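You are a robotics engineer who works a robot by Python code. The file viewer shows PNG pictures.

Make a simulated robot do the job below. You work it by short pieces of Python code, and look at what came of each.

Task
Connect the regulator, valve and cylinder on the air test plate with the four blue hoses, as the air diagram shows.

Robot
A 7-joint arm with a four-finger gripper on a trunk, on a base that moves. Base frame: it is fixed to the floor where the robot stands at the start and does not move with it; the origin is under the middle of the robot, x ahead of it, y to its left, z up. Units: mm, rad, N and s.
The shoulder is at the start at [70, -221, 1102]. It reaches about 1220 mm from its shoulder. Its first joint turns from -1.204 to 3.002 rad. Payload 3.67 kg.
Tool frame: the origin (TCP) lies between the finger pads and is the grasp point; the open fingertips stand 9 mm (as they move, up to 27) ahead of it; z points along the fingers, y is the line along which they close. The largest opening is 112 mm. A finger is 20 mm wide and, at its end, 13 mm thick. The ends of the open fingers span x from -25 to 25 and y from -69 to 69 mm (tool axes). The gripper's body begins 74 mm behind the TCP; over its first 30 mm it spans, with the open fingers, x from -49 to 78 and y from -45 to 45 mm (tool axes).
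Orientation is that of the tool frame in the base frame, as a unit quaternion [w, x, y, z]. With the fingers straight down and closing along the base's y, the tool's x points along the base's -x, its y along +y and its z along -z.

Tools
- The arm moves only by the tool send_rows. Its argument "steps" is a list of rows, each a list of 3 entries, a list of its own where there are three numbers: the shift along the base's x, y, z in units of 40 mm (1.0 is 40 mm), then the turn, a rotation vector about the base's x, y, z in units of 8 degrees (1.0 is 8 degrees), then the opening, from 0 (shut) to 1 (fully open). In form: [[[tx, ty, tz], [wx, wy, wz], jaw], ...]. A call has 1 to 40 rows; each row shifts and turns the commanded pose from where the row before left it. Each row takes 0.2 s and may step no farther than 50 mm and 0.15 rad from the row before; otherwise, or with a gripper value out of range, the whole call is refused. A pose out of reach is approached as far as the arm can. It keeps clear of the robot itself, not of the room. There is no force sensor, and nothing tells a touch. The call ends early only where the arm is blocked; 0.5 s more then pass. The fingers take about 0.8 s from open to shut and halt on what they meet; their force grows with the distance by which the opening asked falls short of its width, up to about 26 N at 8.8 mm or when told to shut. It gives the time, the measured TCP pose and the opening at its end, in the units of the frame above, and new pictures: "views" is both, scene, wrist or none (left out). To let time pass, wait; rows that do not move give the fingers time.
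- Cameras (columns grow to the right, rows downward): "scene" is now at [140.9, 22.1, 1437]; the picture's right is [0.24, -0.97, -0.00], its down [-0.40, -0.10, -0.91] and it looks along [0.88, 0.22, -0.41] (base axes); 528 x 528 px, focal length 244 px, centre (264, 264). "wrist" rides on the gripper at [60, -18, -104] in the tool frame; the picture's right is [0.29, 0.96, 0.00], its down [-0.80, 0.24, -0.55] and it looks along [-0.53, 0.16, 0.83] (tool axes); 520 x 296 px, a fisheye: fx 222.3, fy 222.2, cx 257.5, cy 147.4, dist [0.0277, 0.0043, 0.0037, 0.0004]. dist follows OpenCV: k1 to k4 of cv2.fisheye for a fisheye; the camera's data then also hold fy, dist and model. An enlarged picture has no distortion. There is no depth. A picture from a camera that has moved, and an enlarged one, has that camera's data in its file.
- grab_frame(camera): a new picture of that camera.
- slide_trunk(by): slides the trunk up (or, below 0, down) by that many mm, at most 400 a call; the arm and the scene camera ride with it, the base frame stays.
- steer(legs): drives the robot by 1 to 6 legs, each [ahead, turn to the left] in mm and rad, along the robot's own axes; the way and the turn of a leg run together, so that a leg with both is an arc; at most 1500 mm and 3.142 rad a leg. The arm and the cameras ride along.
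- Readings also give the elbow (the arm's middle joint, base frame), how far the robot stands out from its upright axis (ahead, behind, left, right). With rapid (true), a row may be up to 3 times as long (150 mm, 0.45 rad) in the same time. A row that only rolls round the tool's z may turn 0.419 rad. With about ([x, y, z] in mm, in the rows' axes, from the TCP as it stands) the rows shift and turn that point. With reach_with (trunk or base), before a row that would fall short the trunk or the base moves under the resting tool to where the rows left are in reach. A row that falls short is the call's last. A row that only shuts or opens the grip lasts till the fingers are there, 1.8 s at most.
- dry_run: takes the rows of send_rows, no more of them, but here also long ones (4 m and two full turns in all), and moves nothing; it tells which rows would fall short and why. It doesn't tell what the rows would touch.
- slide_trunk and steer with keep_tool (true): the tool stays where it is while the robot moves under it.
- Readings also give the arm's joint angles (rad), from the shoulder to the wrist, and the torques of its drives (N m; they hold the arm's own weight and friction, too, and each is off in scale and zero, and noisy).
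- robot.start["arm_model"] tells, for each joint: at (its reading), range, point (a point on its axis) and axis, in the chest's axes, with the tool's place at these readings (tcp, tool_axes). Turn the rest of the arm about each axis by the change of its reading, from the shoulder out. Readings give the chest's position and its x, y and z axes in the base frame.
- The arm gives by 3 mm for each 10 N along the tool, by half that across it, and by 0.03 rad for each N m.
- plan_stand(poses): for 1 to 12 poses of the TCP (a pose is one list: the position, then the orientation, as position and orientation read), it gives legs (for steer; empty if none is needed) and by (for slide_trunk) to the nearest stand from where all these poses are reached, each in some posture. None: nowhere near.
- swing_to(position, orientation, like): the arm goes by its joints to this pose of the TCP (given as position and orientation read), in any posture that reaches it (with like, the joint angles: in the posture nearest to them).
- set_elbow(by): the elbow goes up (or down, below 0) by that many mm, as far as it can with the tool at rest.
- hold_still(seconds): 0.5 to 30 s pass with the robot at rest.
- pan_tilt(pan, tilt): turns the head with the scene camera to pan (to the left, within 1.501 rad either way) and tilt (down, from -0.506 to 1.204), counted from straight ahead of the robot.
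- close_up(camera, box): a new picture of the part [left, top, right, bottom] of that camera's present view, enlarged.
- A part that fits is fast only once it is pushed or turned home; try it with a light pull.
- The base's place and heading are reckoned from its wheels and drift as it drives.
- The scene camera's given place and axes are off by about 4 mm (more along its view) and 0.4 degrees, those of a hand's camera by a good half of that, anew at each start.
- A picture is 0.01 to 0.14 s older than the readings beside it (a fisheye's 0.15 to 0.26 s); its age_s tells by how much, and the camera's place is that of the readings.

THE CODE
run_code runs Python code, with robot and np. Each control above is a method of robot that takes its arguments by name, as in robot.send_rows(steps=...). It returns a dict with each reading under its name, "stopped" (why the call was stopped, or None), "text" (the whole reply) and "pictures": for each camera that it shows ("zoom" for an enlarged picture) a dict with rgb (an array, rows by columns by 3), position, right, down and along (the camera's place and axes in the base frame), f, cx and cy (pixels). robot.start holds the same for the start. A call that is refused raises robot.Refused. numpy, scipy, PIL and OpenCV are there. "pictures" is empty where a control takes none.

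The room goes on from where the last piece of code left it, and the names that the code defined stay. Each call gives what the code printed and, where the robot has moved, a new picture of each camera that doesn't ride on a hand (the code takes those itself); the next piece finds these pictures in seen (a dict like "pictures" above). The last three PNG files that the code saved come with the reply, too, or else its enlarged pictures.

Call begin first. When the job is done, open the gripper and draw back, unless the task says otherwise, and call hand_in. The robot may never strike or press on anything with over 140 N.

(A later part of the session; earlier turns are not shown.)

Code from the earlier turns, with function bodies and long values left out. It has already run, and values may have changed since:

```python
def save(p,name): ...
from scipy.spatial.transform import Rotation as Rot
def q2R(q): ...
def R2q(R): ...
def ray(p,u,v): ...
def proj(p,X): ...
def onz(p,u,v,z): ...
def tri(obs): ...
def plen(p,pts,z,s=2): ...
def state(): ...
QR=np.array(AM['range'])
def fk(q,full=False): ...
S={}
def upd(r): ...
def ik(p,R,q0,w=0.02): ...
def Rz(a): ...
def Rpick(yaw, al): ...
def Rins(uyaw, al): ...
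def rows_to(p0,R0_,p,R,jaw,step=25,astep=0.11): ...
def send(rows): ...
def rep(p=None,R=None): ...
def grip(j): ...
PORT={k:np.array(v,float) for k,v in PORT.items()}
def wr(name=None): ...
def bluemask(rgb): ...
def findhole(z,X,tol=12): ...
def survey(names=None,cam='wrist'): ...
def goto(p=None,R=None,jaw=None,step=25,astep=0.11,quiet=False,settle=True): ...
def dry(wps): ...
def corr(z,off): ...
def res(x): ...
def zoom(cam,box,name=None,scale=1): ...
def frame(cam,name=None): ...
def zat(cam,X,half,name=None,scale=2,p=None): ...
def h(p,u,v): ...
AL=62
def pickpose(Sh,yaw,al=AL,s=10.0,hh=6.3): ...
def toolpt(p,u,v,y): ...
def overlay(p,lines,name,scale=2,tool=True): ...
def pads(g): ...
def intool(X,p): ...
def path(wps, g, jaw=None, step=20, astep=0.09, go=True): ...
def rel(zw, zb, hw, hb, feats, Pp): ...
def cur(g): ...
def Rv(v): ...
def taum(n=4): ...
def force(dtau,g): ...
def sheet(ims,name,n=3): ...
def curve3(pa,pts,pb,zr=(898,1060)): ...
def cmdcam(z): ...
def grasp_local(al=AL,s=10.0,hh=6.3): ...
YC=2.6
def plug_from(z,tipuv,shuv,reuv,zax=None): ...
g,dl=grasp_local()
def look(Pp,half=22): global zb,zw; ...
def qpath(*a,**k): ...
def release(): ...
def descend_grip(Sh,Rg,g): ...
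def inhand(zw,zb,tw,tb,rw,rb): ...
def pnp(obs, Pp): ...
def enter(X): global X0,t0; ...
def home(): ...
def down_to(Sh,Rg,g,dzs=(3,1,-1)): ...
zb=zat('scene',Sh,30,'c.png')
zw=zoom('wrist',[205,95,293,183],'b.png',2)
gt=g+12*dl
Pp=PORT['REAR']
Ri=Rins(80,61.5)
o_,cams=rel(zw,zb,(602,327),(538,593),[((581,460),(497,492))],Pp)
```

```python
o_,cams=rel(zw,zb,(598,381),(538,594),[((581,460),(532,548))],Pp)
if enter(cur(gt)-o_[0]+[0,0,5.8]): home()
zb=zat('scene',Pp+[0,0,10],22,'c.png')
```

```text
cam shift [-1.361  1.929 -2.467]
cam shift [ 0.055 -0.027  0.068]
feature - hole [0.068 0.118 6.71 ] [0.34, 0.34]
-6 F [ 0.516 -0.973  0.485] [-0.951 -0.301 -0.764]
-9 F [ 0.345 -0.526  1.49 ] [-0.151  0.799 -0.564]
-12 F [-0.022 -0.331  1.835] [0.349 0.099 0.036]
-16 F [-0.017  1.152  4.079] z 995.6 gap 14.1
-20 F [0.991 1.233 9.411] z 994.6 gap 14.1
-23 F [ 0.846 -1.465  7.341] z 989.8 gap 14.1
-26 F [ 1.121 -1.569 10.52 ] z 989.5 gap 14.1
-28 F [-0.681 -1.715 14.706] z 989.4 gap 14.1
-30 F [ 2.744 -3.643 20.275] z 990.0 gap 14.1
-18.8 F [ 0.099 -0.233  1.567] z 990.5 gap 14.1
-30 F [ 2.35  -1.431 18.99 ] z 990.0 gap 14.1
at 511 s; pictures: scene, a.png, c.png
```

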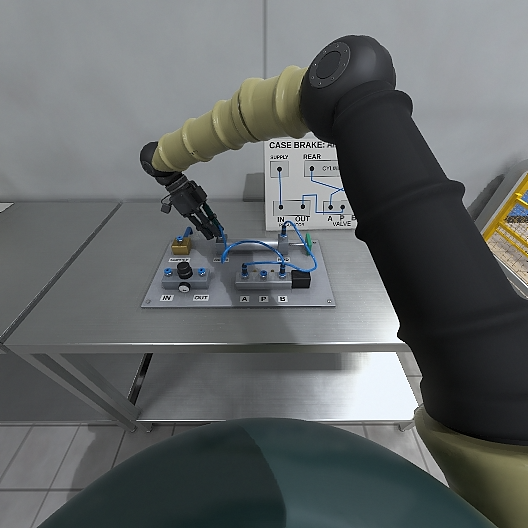

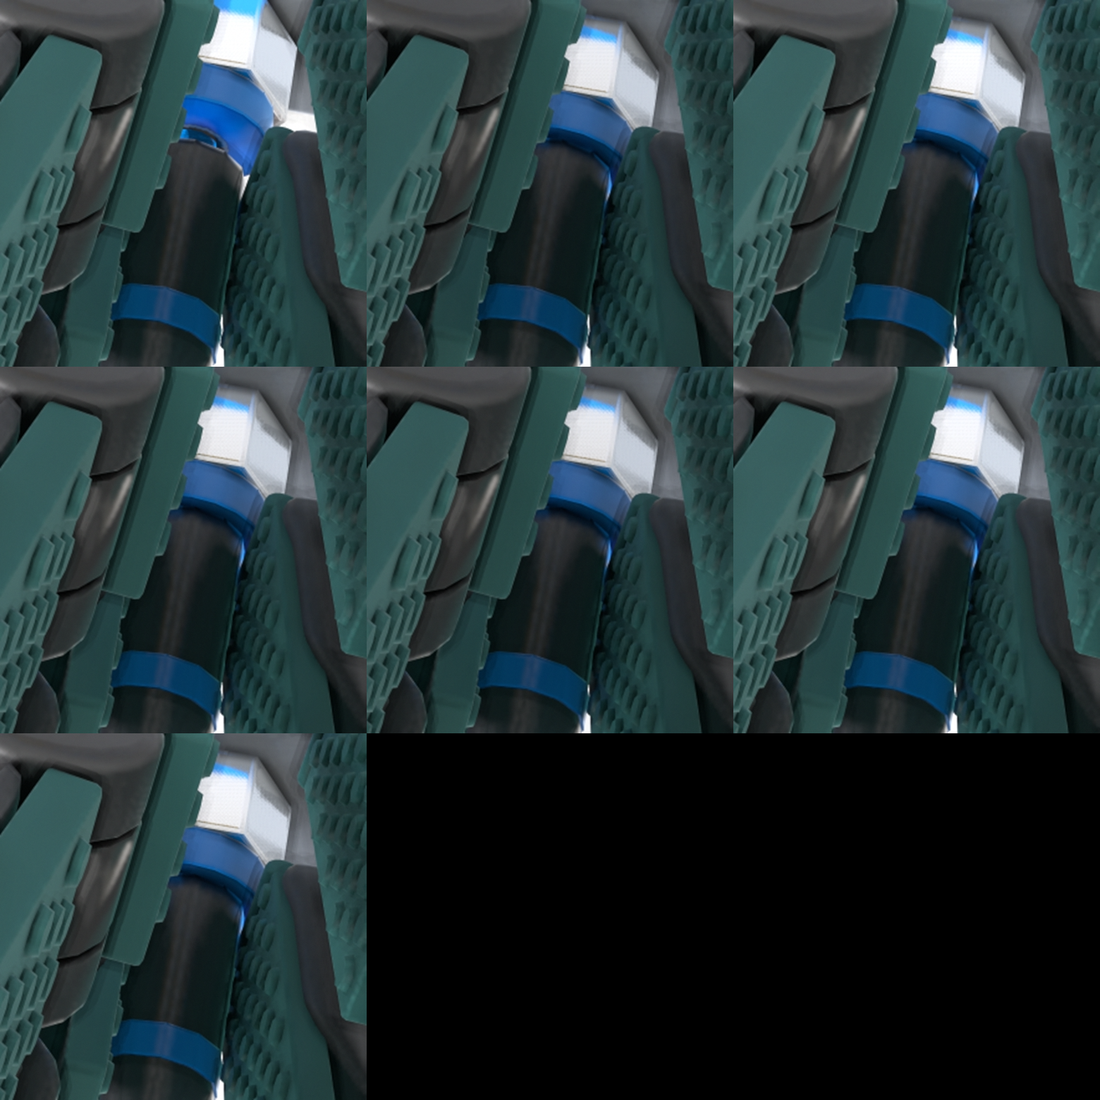

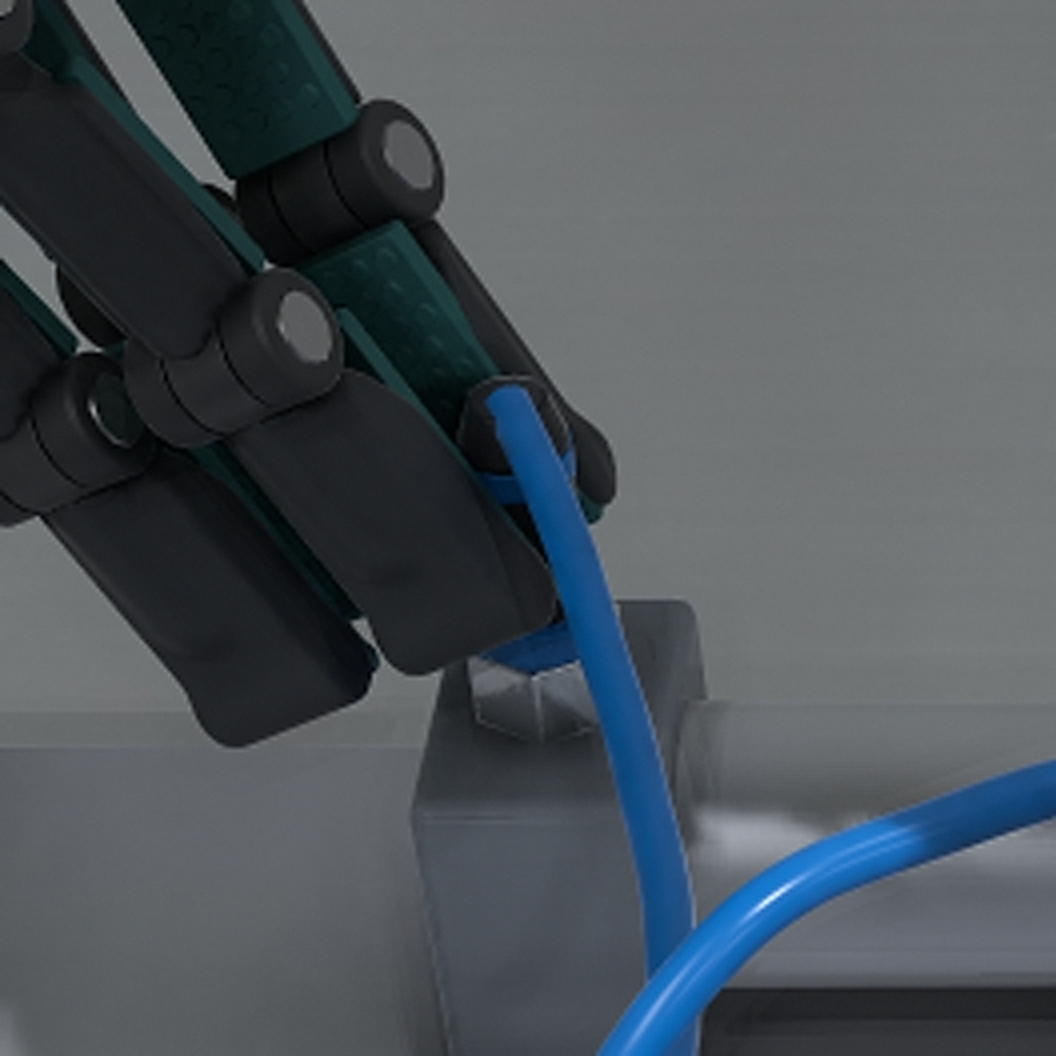

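```python
import inspect
print(S['p'],S['pc'],S['gap'],S['jaw'],S['q'])
z=zat('scene',PORT['REAR'],40,'a.png'); z2=zat('wrist',PORT['REAR'],60,'b.png')
```

```text
[1019.4  578.7  990.2] [1018.651  578.301  987.18 ] 14.1 0 [ 2.135 -0.169  0.894  1.26   2.246  1.632 -0.332]
at 511 s; pictures: a.png, b.png
```

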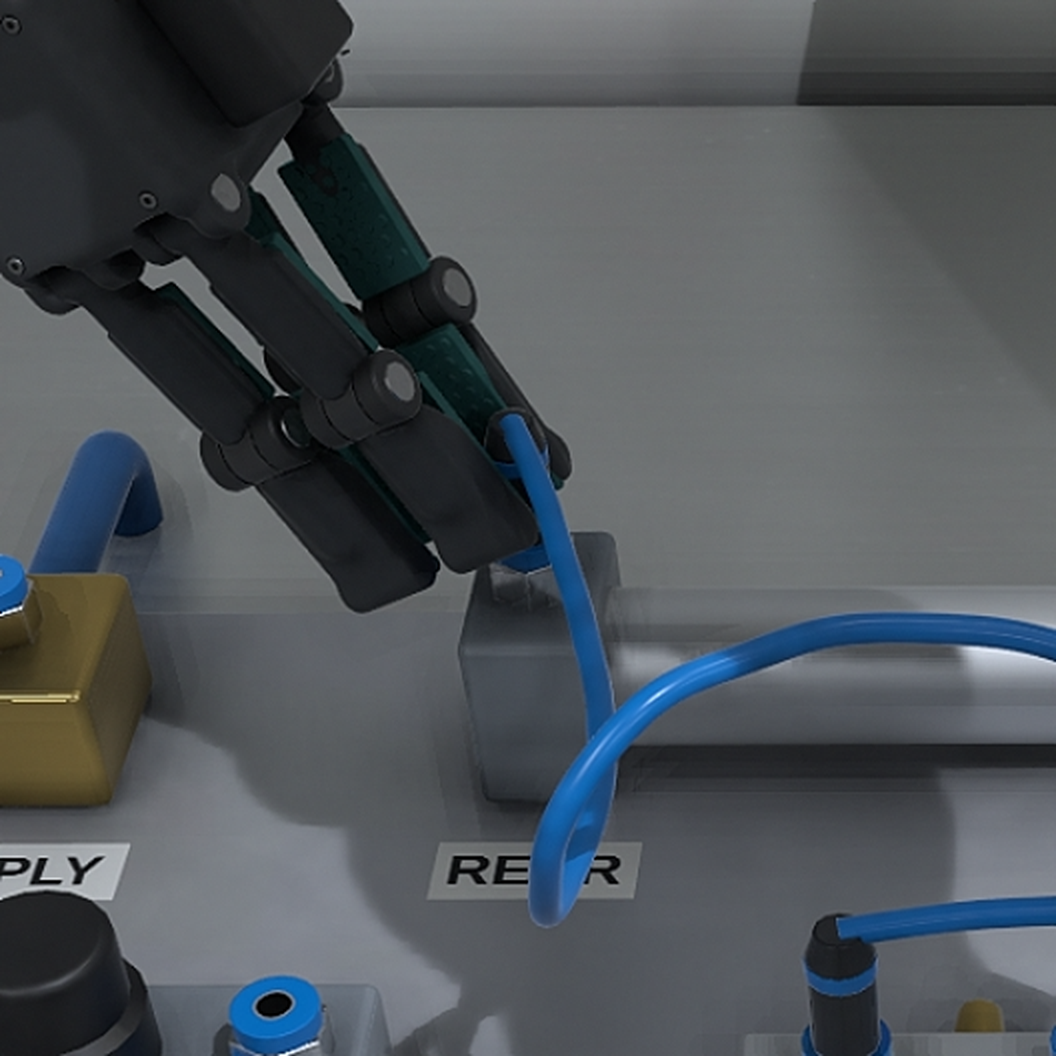

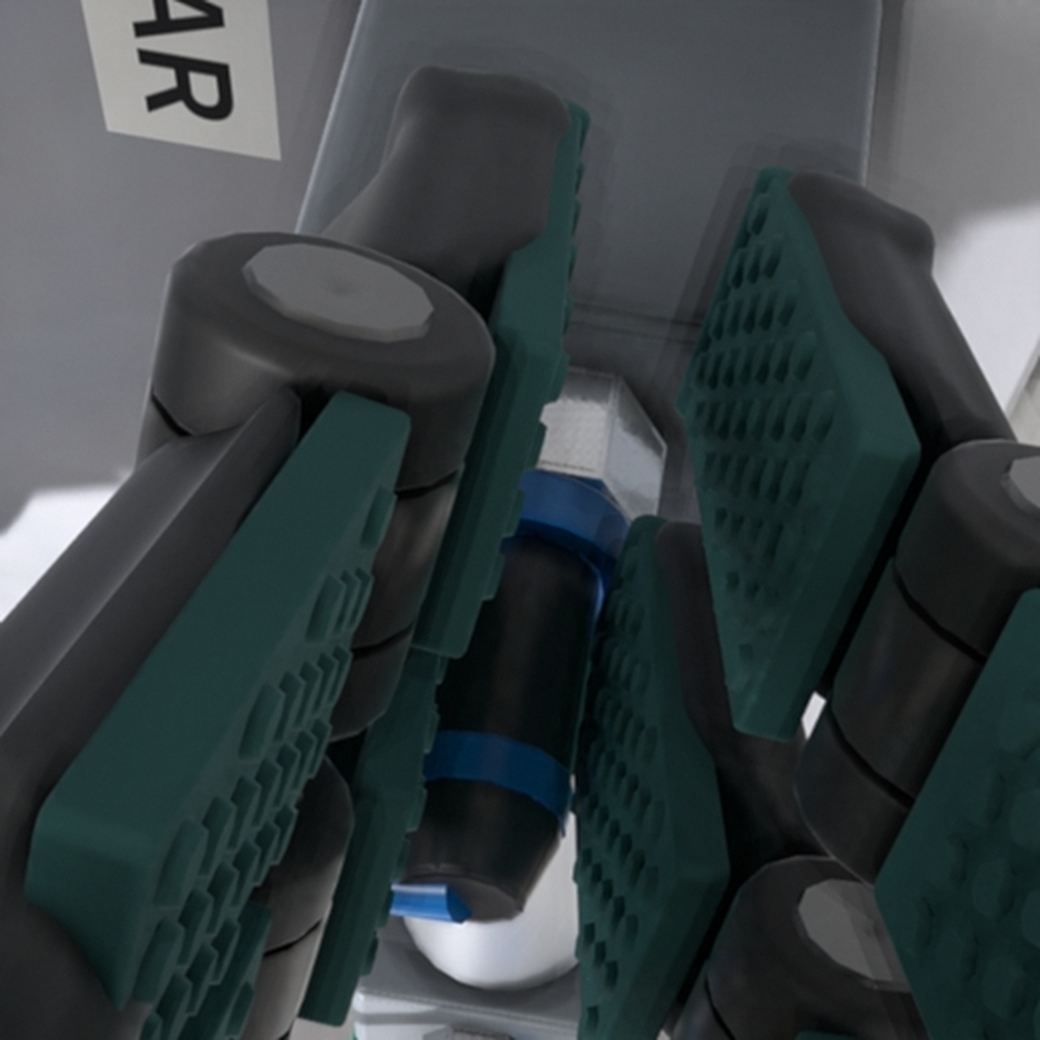

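```python
release()
goto(S['pc']+[0,30,80],step=20)
z=zoom('scene',[140,130,400,390],'a.png'); z=zat('scene',PORT['REAR'],25,'b.png')
```

```text
gap 26.8
p [1024.  611. 1088.] gap 26.8 q [ 2.199 -0.213  0.948  1.112  2.297  1.773 -0.403] trunk 1101.0 err [-0.429 -0.07  -3.698] [-0.177  0.077  0.024]
p [1023.5  641.2 1171. ] gap 26.8 q [ 2.239 -0.279  0.974  0.937  2.328  1.906 -0.476] trunk 1101.8 err [-0.929  0.13  -0.698] [-0.164  0.233 -0.016]
at 517 s; pictures: scene, a.png, b.png
```

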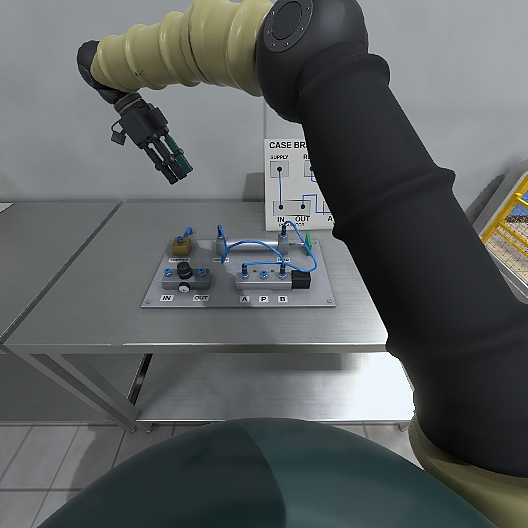

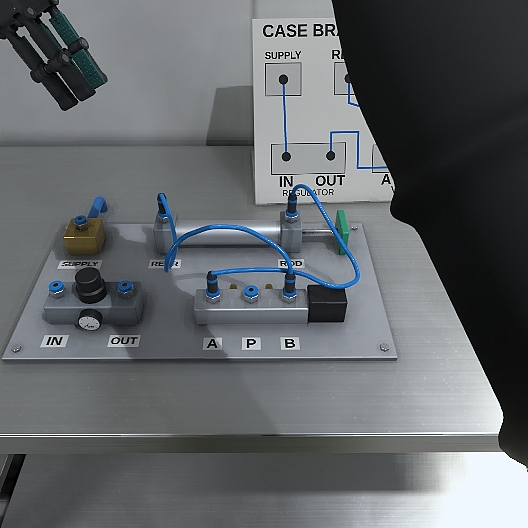

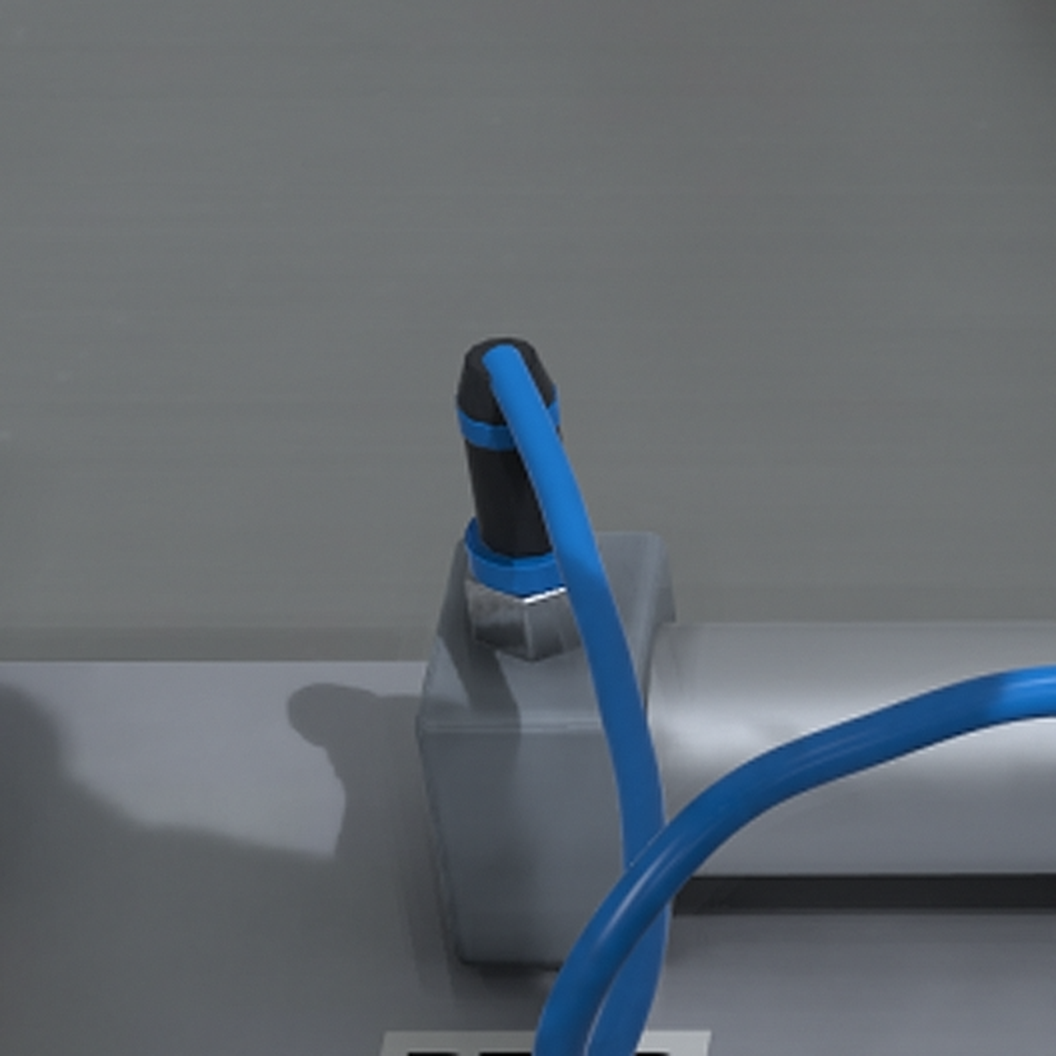

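```python
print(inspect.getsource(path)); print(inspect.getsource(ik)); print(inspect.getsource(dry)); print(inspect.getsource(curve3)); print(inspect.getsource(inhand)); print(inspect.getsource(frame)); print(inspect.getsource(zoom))
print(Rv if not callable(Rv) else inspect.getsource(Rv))
for yaw in (-90,-55,0,45,90,135,180):
    print(yaw,Rpick(yaw,0).round(2).tolist())
```

```text
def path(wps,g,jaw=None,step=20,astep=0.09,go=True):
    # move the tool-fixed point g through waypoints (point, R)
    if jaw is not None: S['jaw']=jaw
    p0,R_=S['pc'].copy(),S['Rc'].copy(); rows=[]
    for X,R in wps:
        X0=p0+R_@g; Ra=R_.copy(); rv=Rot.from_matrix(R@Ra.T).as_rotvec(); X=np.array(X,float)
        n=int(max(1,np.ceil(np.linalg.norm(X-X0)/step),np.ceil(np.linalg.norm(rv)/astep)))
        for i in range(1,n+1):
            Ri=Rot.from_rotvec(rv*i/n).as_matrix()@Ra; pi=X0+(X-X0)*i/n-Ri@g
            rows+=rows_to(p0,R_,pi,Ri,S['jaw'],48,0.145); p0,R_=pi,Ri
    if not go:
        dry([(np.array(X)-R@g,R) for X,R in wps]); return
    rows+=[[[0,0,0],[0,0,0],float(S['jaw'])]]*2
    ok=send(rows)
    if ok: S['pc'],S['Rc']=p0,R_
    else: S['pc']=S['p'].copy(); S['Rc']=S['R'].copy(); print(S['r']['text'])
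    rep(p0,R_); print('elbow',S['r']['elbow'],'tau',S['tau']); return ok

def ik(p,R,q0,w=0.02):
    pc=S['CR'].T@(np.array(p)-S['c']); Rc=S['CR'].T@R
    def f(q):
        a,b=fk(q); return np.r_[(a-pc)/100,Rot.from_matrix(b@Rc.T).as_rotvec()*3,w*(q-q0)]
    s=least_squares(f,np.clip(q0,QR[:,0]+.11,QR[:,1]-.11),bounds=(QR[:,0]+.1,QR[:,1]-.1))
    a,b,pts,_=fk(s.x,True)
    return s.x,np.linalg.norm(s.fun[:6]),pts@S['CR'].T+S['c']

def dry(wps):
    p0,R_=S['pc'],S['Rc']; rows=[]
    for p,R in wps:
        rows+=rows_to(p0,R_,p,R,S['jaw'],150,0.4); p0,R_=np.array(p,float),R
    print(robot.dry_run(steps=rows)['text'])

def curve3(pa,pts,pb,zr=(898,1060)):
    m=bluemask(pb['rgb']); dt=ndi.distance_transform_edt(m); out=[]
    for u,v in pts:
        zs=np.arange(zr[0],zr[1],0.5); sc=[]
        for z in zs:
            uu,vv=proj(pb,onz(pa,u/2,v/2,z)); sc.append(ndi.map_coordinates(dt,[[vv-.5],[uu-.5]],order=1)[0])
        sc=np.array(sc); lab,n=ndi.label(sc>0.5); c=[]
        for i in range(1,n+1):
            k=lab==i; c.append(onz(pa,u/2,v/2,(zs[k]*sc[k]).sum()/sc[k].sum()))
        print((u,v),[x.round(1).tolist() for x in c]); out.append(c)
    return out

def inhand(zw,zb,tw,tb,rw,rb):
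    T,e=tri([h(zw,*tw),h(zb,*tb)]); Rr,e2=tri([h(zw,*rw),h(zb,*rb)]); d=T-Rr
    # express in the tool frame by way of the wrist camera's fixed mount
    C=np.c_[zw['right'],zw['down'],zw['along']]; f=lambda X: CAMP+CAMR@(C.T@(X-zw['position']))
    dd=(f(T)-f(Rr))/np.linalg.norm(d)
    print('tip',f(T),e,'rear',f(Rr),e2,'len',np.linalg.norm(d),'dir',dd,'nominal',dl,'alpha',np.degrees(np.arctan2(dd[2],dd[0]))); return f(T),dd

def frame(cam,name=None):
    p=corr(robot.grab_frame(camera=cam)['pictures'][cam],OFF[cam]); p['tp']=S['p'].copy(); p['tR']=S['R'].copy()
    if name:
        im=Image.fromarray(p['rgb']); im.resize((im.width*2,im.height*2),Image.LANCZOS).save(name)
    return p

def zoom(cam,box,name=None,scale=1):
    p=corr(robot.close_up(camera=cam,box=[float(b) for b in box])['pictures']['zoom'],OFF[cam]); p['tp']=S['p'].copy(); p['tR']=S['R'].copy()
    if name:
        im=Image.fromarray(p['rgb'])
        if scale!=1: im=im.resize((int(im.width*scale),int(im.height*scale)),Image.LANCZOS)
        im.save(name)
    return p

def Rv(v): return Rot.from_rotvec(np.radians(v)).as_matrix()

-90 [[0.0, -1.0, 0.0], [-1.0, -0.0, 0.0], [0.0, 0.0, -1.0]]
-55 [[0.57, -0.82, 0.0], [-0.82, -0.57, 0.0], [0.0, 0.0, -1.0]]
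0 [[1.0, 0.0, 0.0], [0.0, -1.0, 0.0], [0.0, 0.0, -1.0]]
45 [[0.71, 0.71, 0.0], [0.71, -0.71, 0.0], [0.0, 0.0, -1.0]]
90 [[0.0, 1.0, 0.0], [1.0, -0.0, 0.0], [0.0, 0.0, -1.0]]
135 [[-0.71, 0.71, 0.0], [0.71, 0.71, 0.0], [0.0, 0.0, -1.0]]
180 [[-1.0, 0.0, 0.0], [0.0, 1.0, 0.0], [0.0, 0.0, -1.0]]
at 517 s; pictures: none, as the robot has not moved
```

```python
Z=np.zeros(3)
qpath([([950,300,1200],Rpick(80,-25)),([1080,-40,1150],Rpick(80,-20))],Z,jaw=0.28,step=35)
r=robot.pan_tilt(pan=-0.6,tilt=0.6); 
pw=frame('wrist','a.png'); zs=zat('scene',np.array([1110,-130,905.]),60,'b.png')
print(S['q'])
```

```text
[ 2.417  0.712  0.696  1.431  1.904  1.656 -0.988]
at 524 s; pictures: scene, a.png, b.png
```

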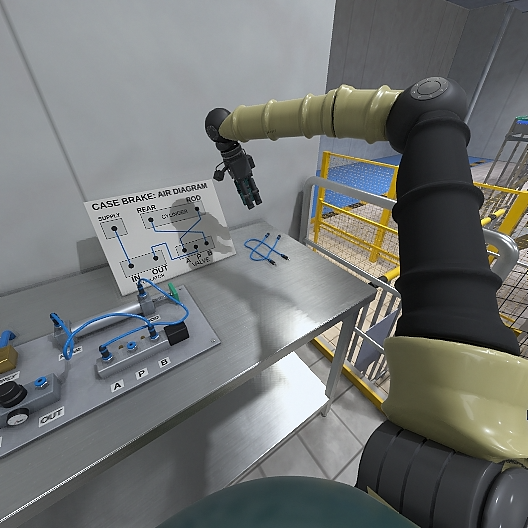

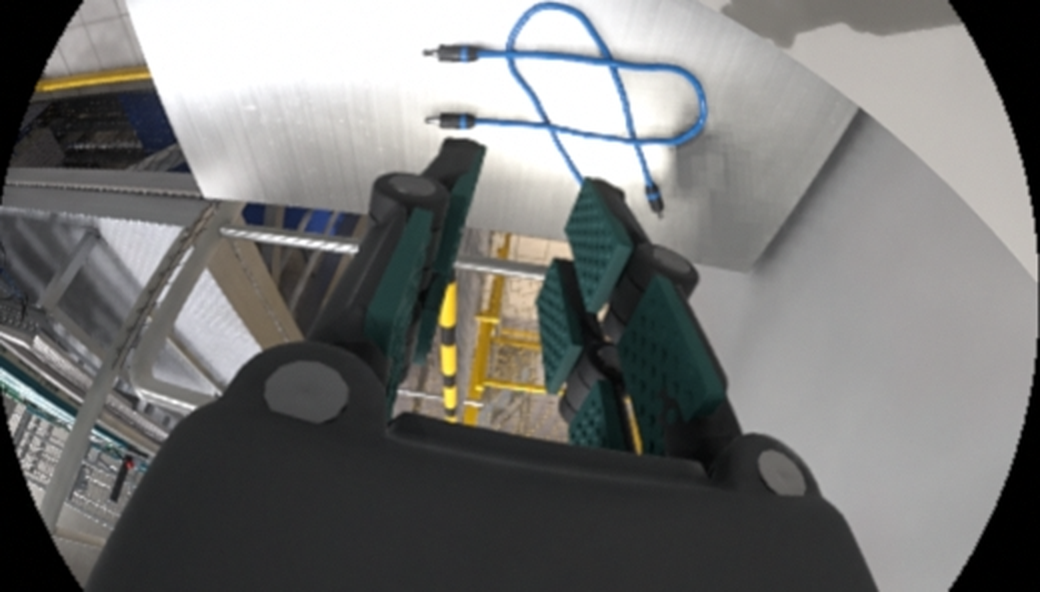

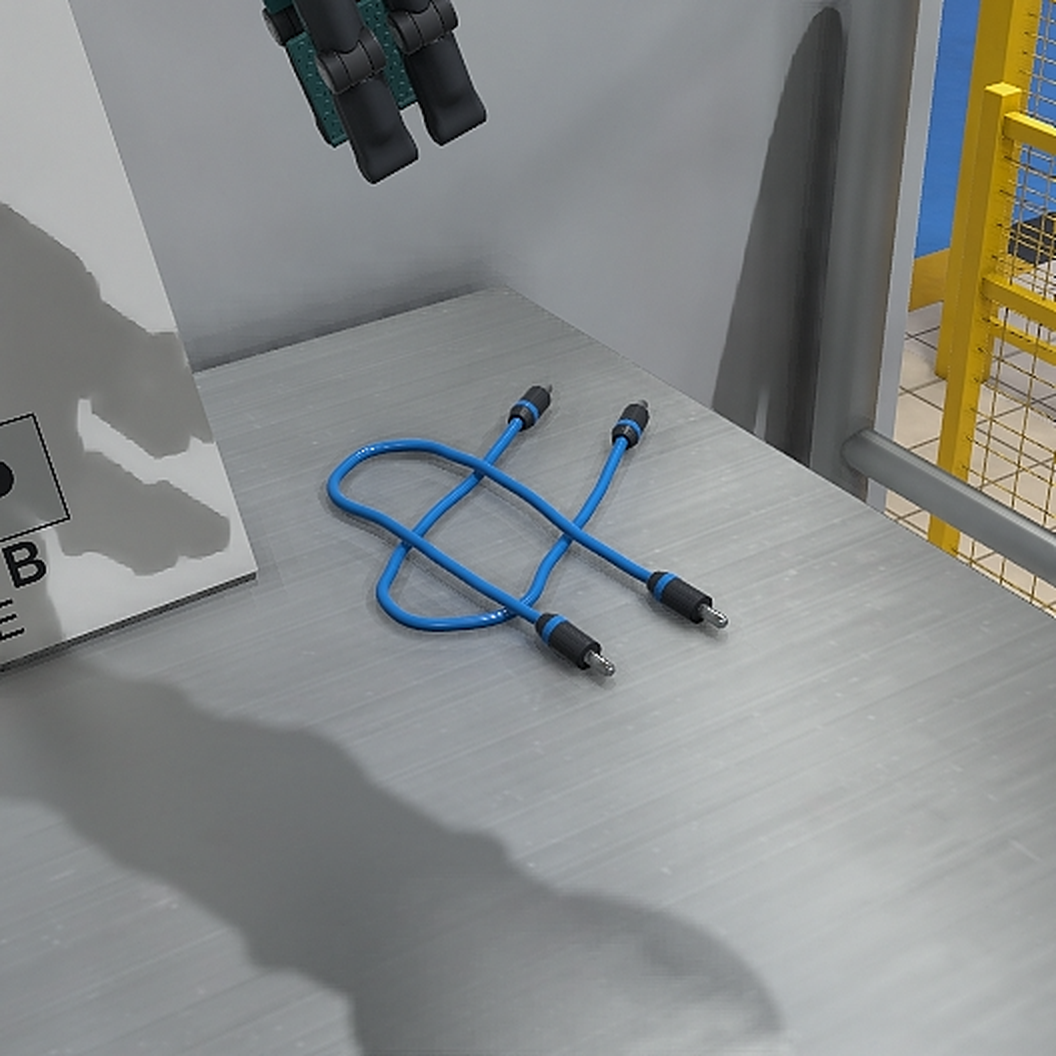

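```python
Sh3,yaw3=plug_from(zs,(726,622),(700,606),(650,580))
Sh3b,yaw3b=plug_from(zs,(613,671),(589,653),(540,622))
gv,dv=grasp_local(0,17,5.8); print(gv,dv)
def chain(wps,q=None,n=6):
    q=S['q'].copy() if q is None else q; p0,R0=S['pc'].copy(),S['Rc'].copy()
    for p,R in wps:
        rv=Rot.from_matrix(R@R0.T).as_rotvec(); em=0
        for i in range(1,n+1):
            q,e,pts=ik(p0+(np.array(p)-p0)*i/n,Rot.from_rotvec(rv*i/n).as_matrix()@R0,q); em=max(em,e)
        p0,R0=np.array(p,float),R; print(p0.round(),q.round(2),round(em,3))
print(QR)
chain([(Sh3+[0,0,100],Rpick(130,0)),(Sh3+[0,0,30],Rpick(yaw3,0)),([850,-100,980],Rpick(150,0)),([800,80,940],Rpick(90,0)),([800,80,940],Rpick(90,62)),([750,200,1250],Rpick(90,-28)),([750,600,1250],Rpick(180,-28))])
dry([(Sh3+[0,0,100],Rpick(130,0)),(Sh3+[0,0,30],Rpick(yaw3,0)),([850,-100,980],Rpick(150,0)),([800,80,940],Rpick(90,0)),([800,80,940],Rpick(90,62)),([750,200,1250],Rpick(90,-28)),([750,600,1250],Rpick(180,-28))])
```

```text
tip [ 992.186 -153.525  906.8  ] sh [1008.754 -152.243  906.8  ] rear [1038.475 -147.208  906.8  ] yaw -172.22909538326834 len 16.616922885630544 30.14480116529573
tip [989.782 -89.959 906.8  ] sh [1006.517  -89.631  906.8  ] rear [1038.232  -86.274  906.8  ] yaw -175.64978107421842 len 16.737874559571814 31.892557813554543
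[-8.   2.6 20.9] [1. 0. 0.]
[[-1.152  2.967]
 [-0.401  2.566]
 [-2.566  2.566]
 [ 0.035  2.513]
 [-2.862  2.862]
 [-2.007  2.007]
 [-3.002  3.002]]
[1009. -152. 1007.] [ 2.36  1.12  0.74  1.58  1.89  1.48 -1.96] 0.0
[1009. -152.  937.] [ 1.64  1.25  1.59  1.61  1.59  1.65 -2.9 ] 0.04
[ 850. -100.  980.] [ 1.71  1.48  1.63  2.03  1.67  1.74 -2.06] 0.0
[800.  80. 940.] [ 1.68  1.33  1.59  2.31  1.68  1.65 -0.58] 0.0
[800.  80. 940.] [ 1.52  1.6   1.5   2.12  2.57  1.05 -1.41] 0.0
[ 750.  200. 1250.] [ 2.72  0.72  1.05  2.15  2.22  1.91 -0.44] 0.0
[ 750.  600. 1250.] [ 2.45  0.21  1.55  1.98  1.94  1.48 -1.39] 0.0
every row is in reach
at 524 s; pictures: scene
```

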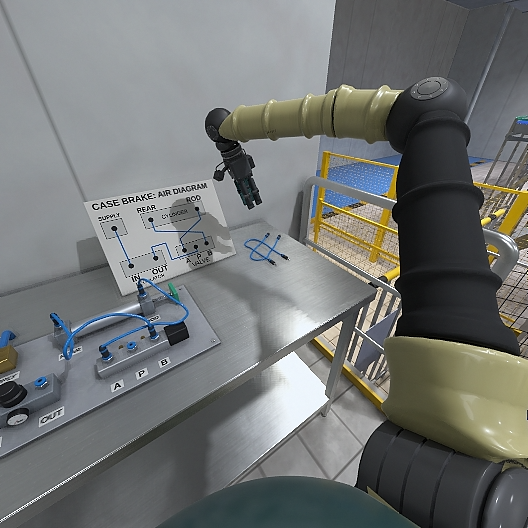

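```python
grev=np.array([-27,YC,20.9]); Rg=Rpick(yaw3+180,0)
qpath([(Sh3+[0,0,120],Rg),(Sh3+[0,0,30],Rg)],grev,jaw=0.28)
zw=cmdcam(zat('wrist',Sh3+[8,0,0],44,'b.png')); print(S['q'],S['p']-S['pc'])
```

```text
[2.374 1.002 0.538 1.529 2.    1.304 0.11 ] [-1.754 -0.484 -1.2  ]
at 529 s; pictures: scene, b.png
```

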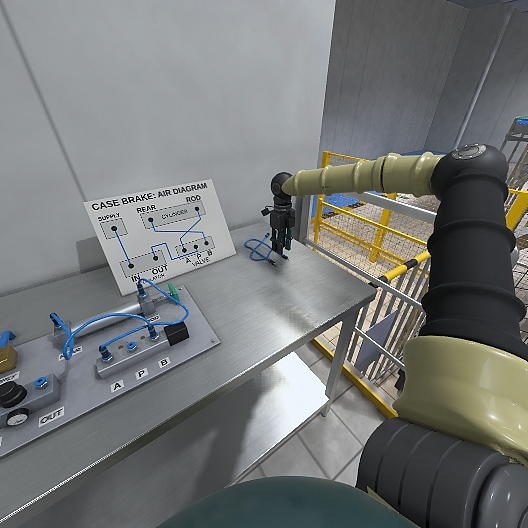

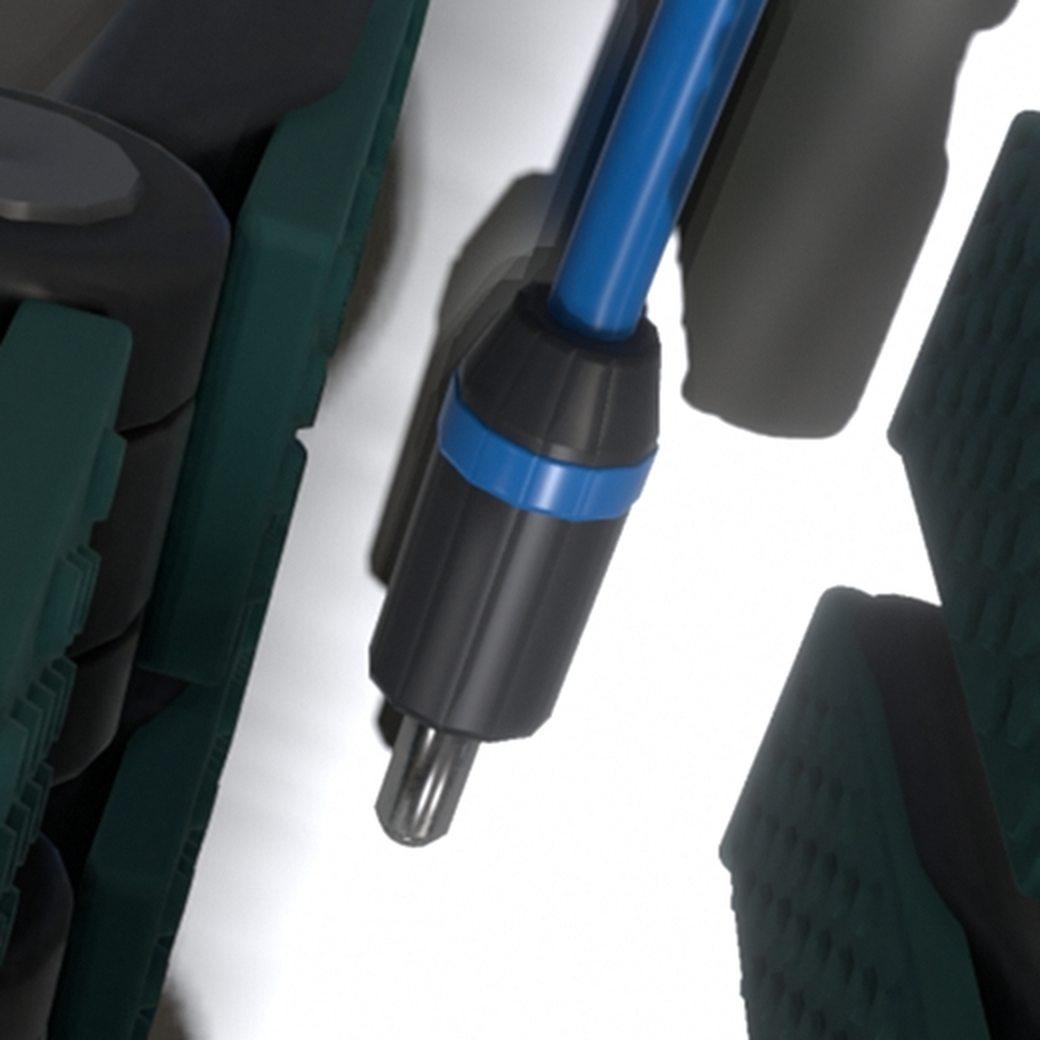

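```python
Sh,yaw=plug_from(zw,(408,835),(459,690),(596,315))
Rg=Rpick(yaw+180,0)
descend_grip(Sh,Rg,grev)
qpath([(Sh+[-10,0,35],Rg)],grev,step=8)
zs=zat('scene',np.array([1080,-130,915.]),50,'a.png'); print(S['gap'])
```

```text
tip [ 989.135 -154.588  906.8  ] sh [1002.279 -153.071  906.8  ] rear [1032.286 -149.924  906.8  ] yaw -173.83066391122955 len 13.2312639360906 30.171460673613907
2 F [-0.4    0.471 -0.707] [-1.343 -0.116 -2.1  ]
0 F [0.297 0.248 2.024] [-0.343 -0.816 -0.8  ]
-1 F [0.474 0.203 1.249] [-0.343 -0.816  0.2  ]
gap 14.1
14.1
at 537 s; pictures: scene, a.png
```

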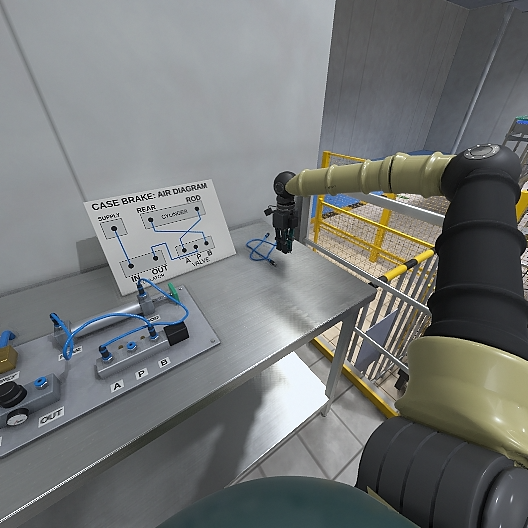

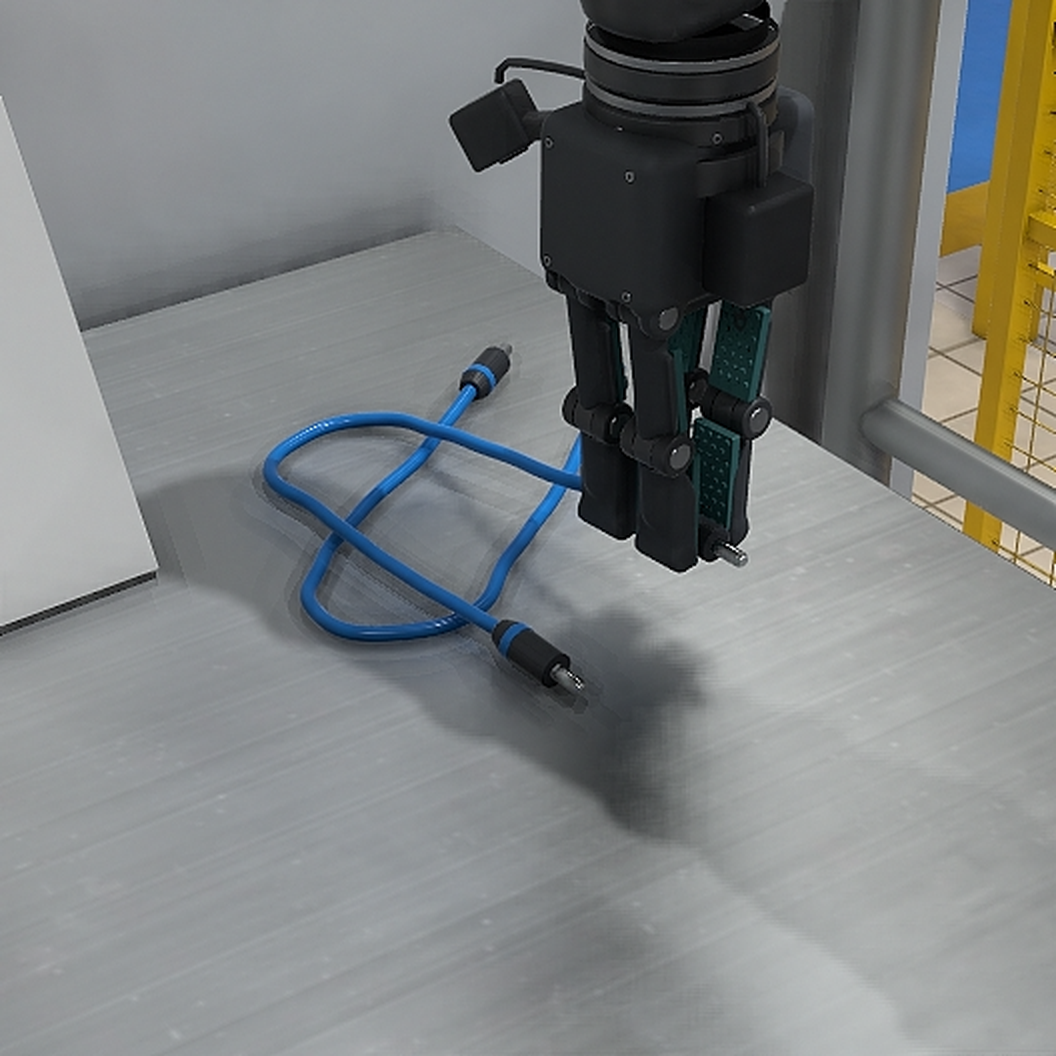

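```python
qpath([([880,-150,945],Rpick(0,0)),([810,-110,945],Rpick(-35,0)),([785,-20,940],Rpick(-70,0)),([800,110,930],Rpick(-90,0))],grev,step=15)
zs=zat('scene',np.array([860,0,915.]),80,'a.png'); print(S['gap'],S['q'])
```

```text
14.1 [2.524 1.189 0.651 2.304 1.808 1.361 2.503]
at 544 s; pictures: scene, a.png
```

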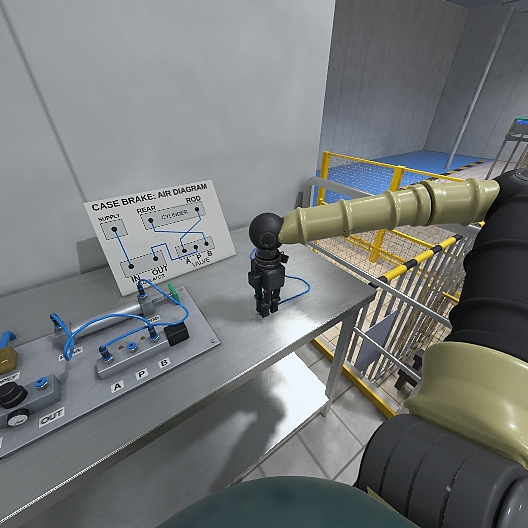

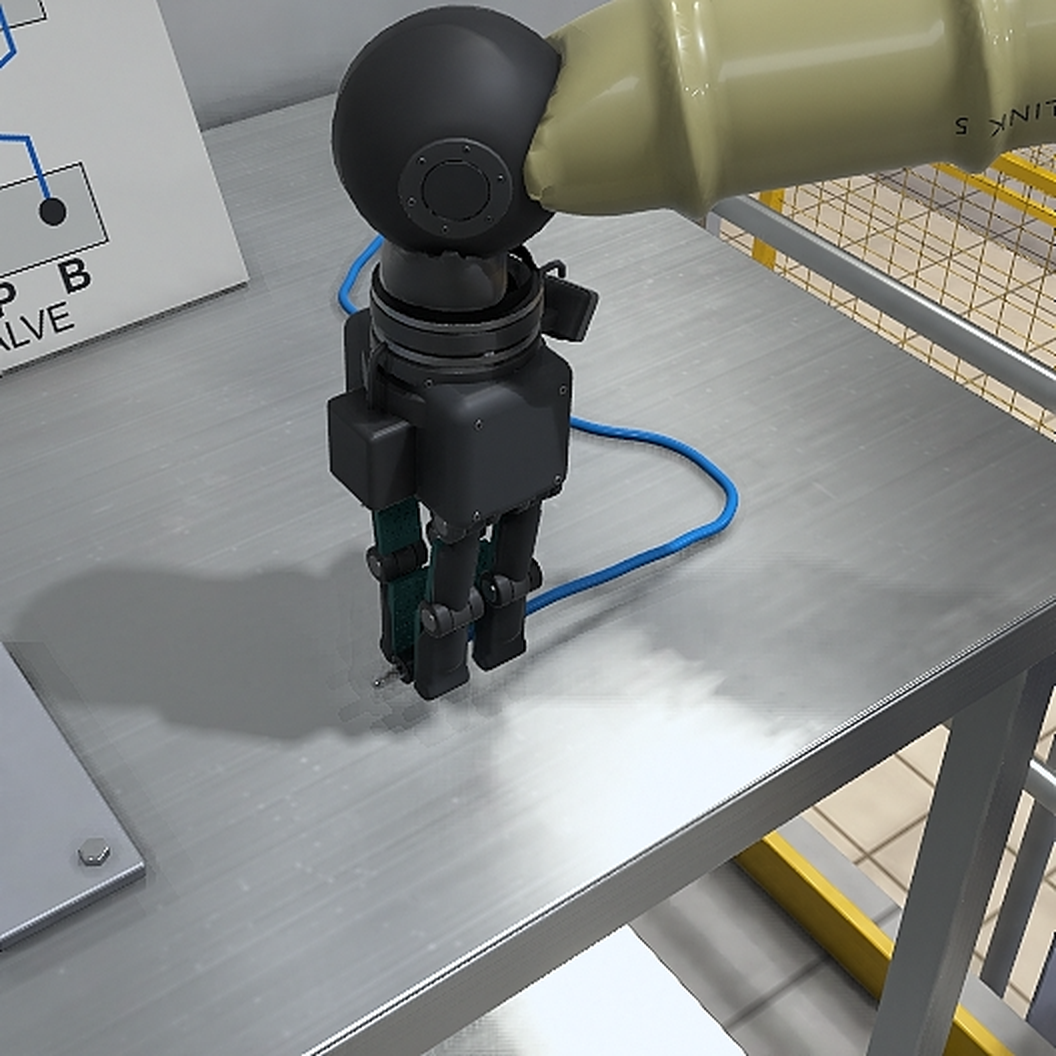

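```python
Rg=Rpick(-90,0)
qpath([([840,100,925],Rg)],grev,step=10)
down_to(np.array([840,100,907.]),Rg,grev,dzs=(3,1,0))
grip(0.2)
goto(S['pc']+[0,0,90],step=15,quiet=True)
zs=zat('scene',np.array([880,20,905.]),70,'a.png'); pw=frame('wrist','b.png')
```

```text
3 F [ 0.14  -0.298  0.93 ] [-1.2 -2.1 -0.3]
1 F [ 0.306 -0.022  0.259] [-2.7 -2.6 -1.5]
0 F [ 0.353 -0.311  2.03 ] [-1.1 -2.4 -1.2]
gap 22.2
at 555 s; pictures: scene, a.png, b.png
```

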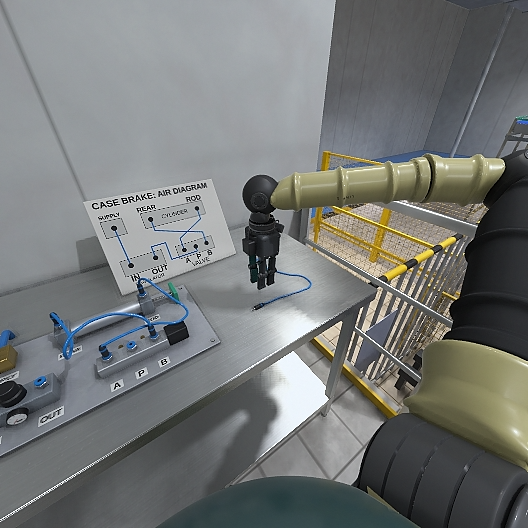

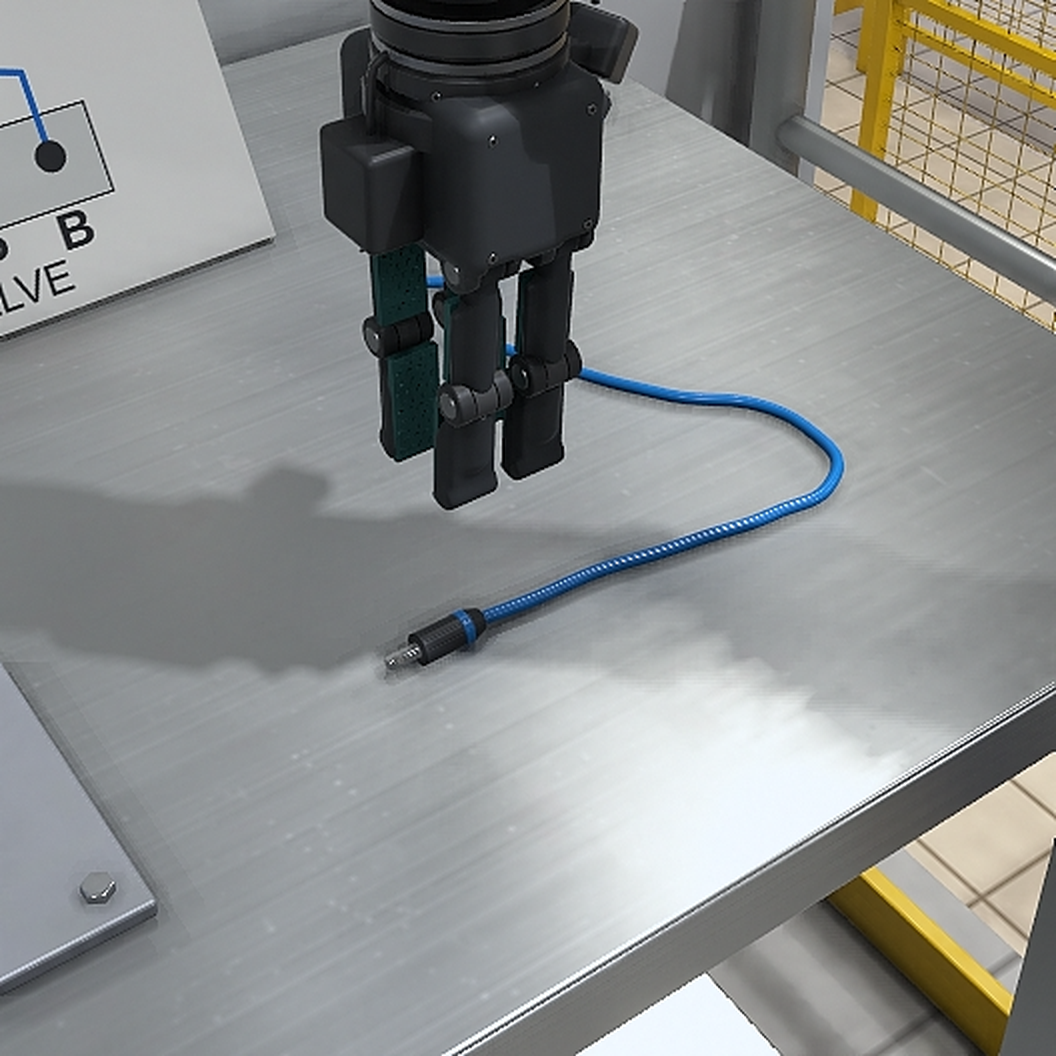

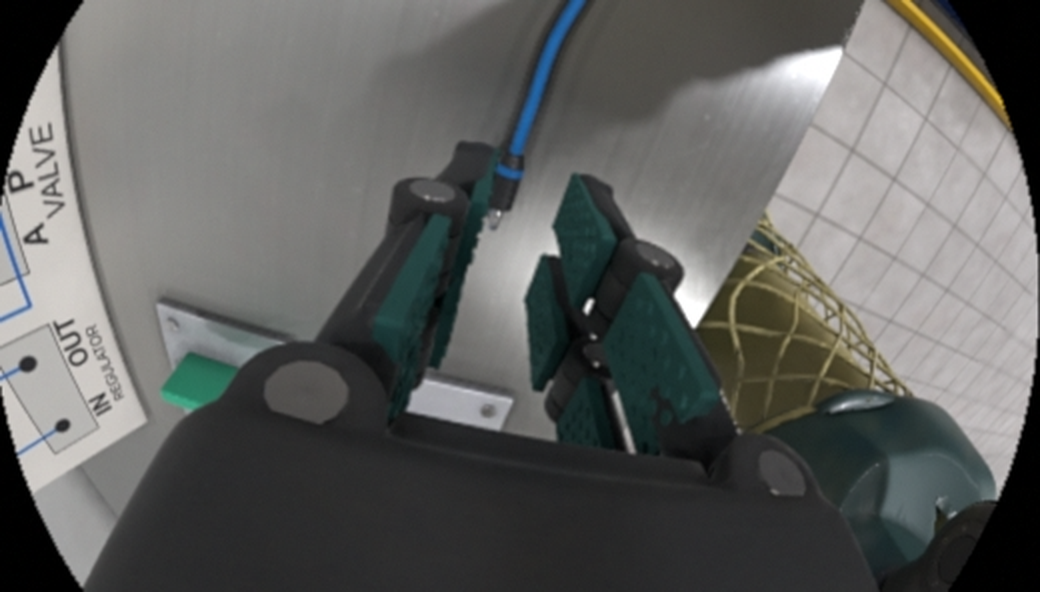

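```python
Sh,yaw=plug_from(zs,(387,665),(418,650),(482,618))
g,dl=grasp_local(62); print(g,dl)
Rg=Rpick(yaw,62)
qpath([(S['pc']+[0,0,30],Rpick(-30,0)),(S['pc']+[0,0,30],Rpick(30,0)),(S['pc']+[0,0,30],Rpick(yaw,0))],Z,jaw=0.28,astep=0.13)
qpath([(Sh+[0,0,90],Rg),(Sh+[0,0,30],Rg)],g,jaw=0.28)
zw=cmdcam(zat('wrist',Sh,44,'b.png')); print(S['q'],S['p']-S['pc'],S['r']['elbow'])
```

```text
tip [843.283 113.103 906.8  ] sh [843.37   98.778 906.8  ] rear [844.04   68.001 906.8  ] yaw 90.96186827116972 len 14.324624793719547 30.785206641900707
[-14.743   2.6    32.572] [0.469 0.    0.883]
[ 2.14   1.51   0.911  2.028  2.625  1.094 -1.419] [-0.836 -1.2   -2.209] [410.0, -319.5, 1119.1]
at 565 s; pictures: scene, b.png
```

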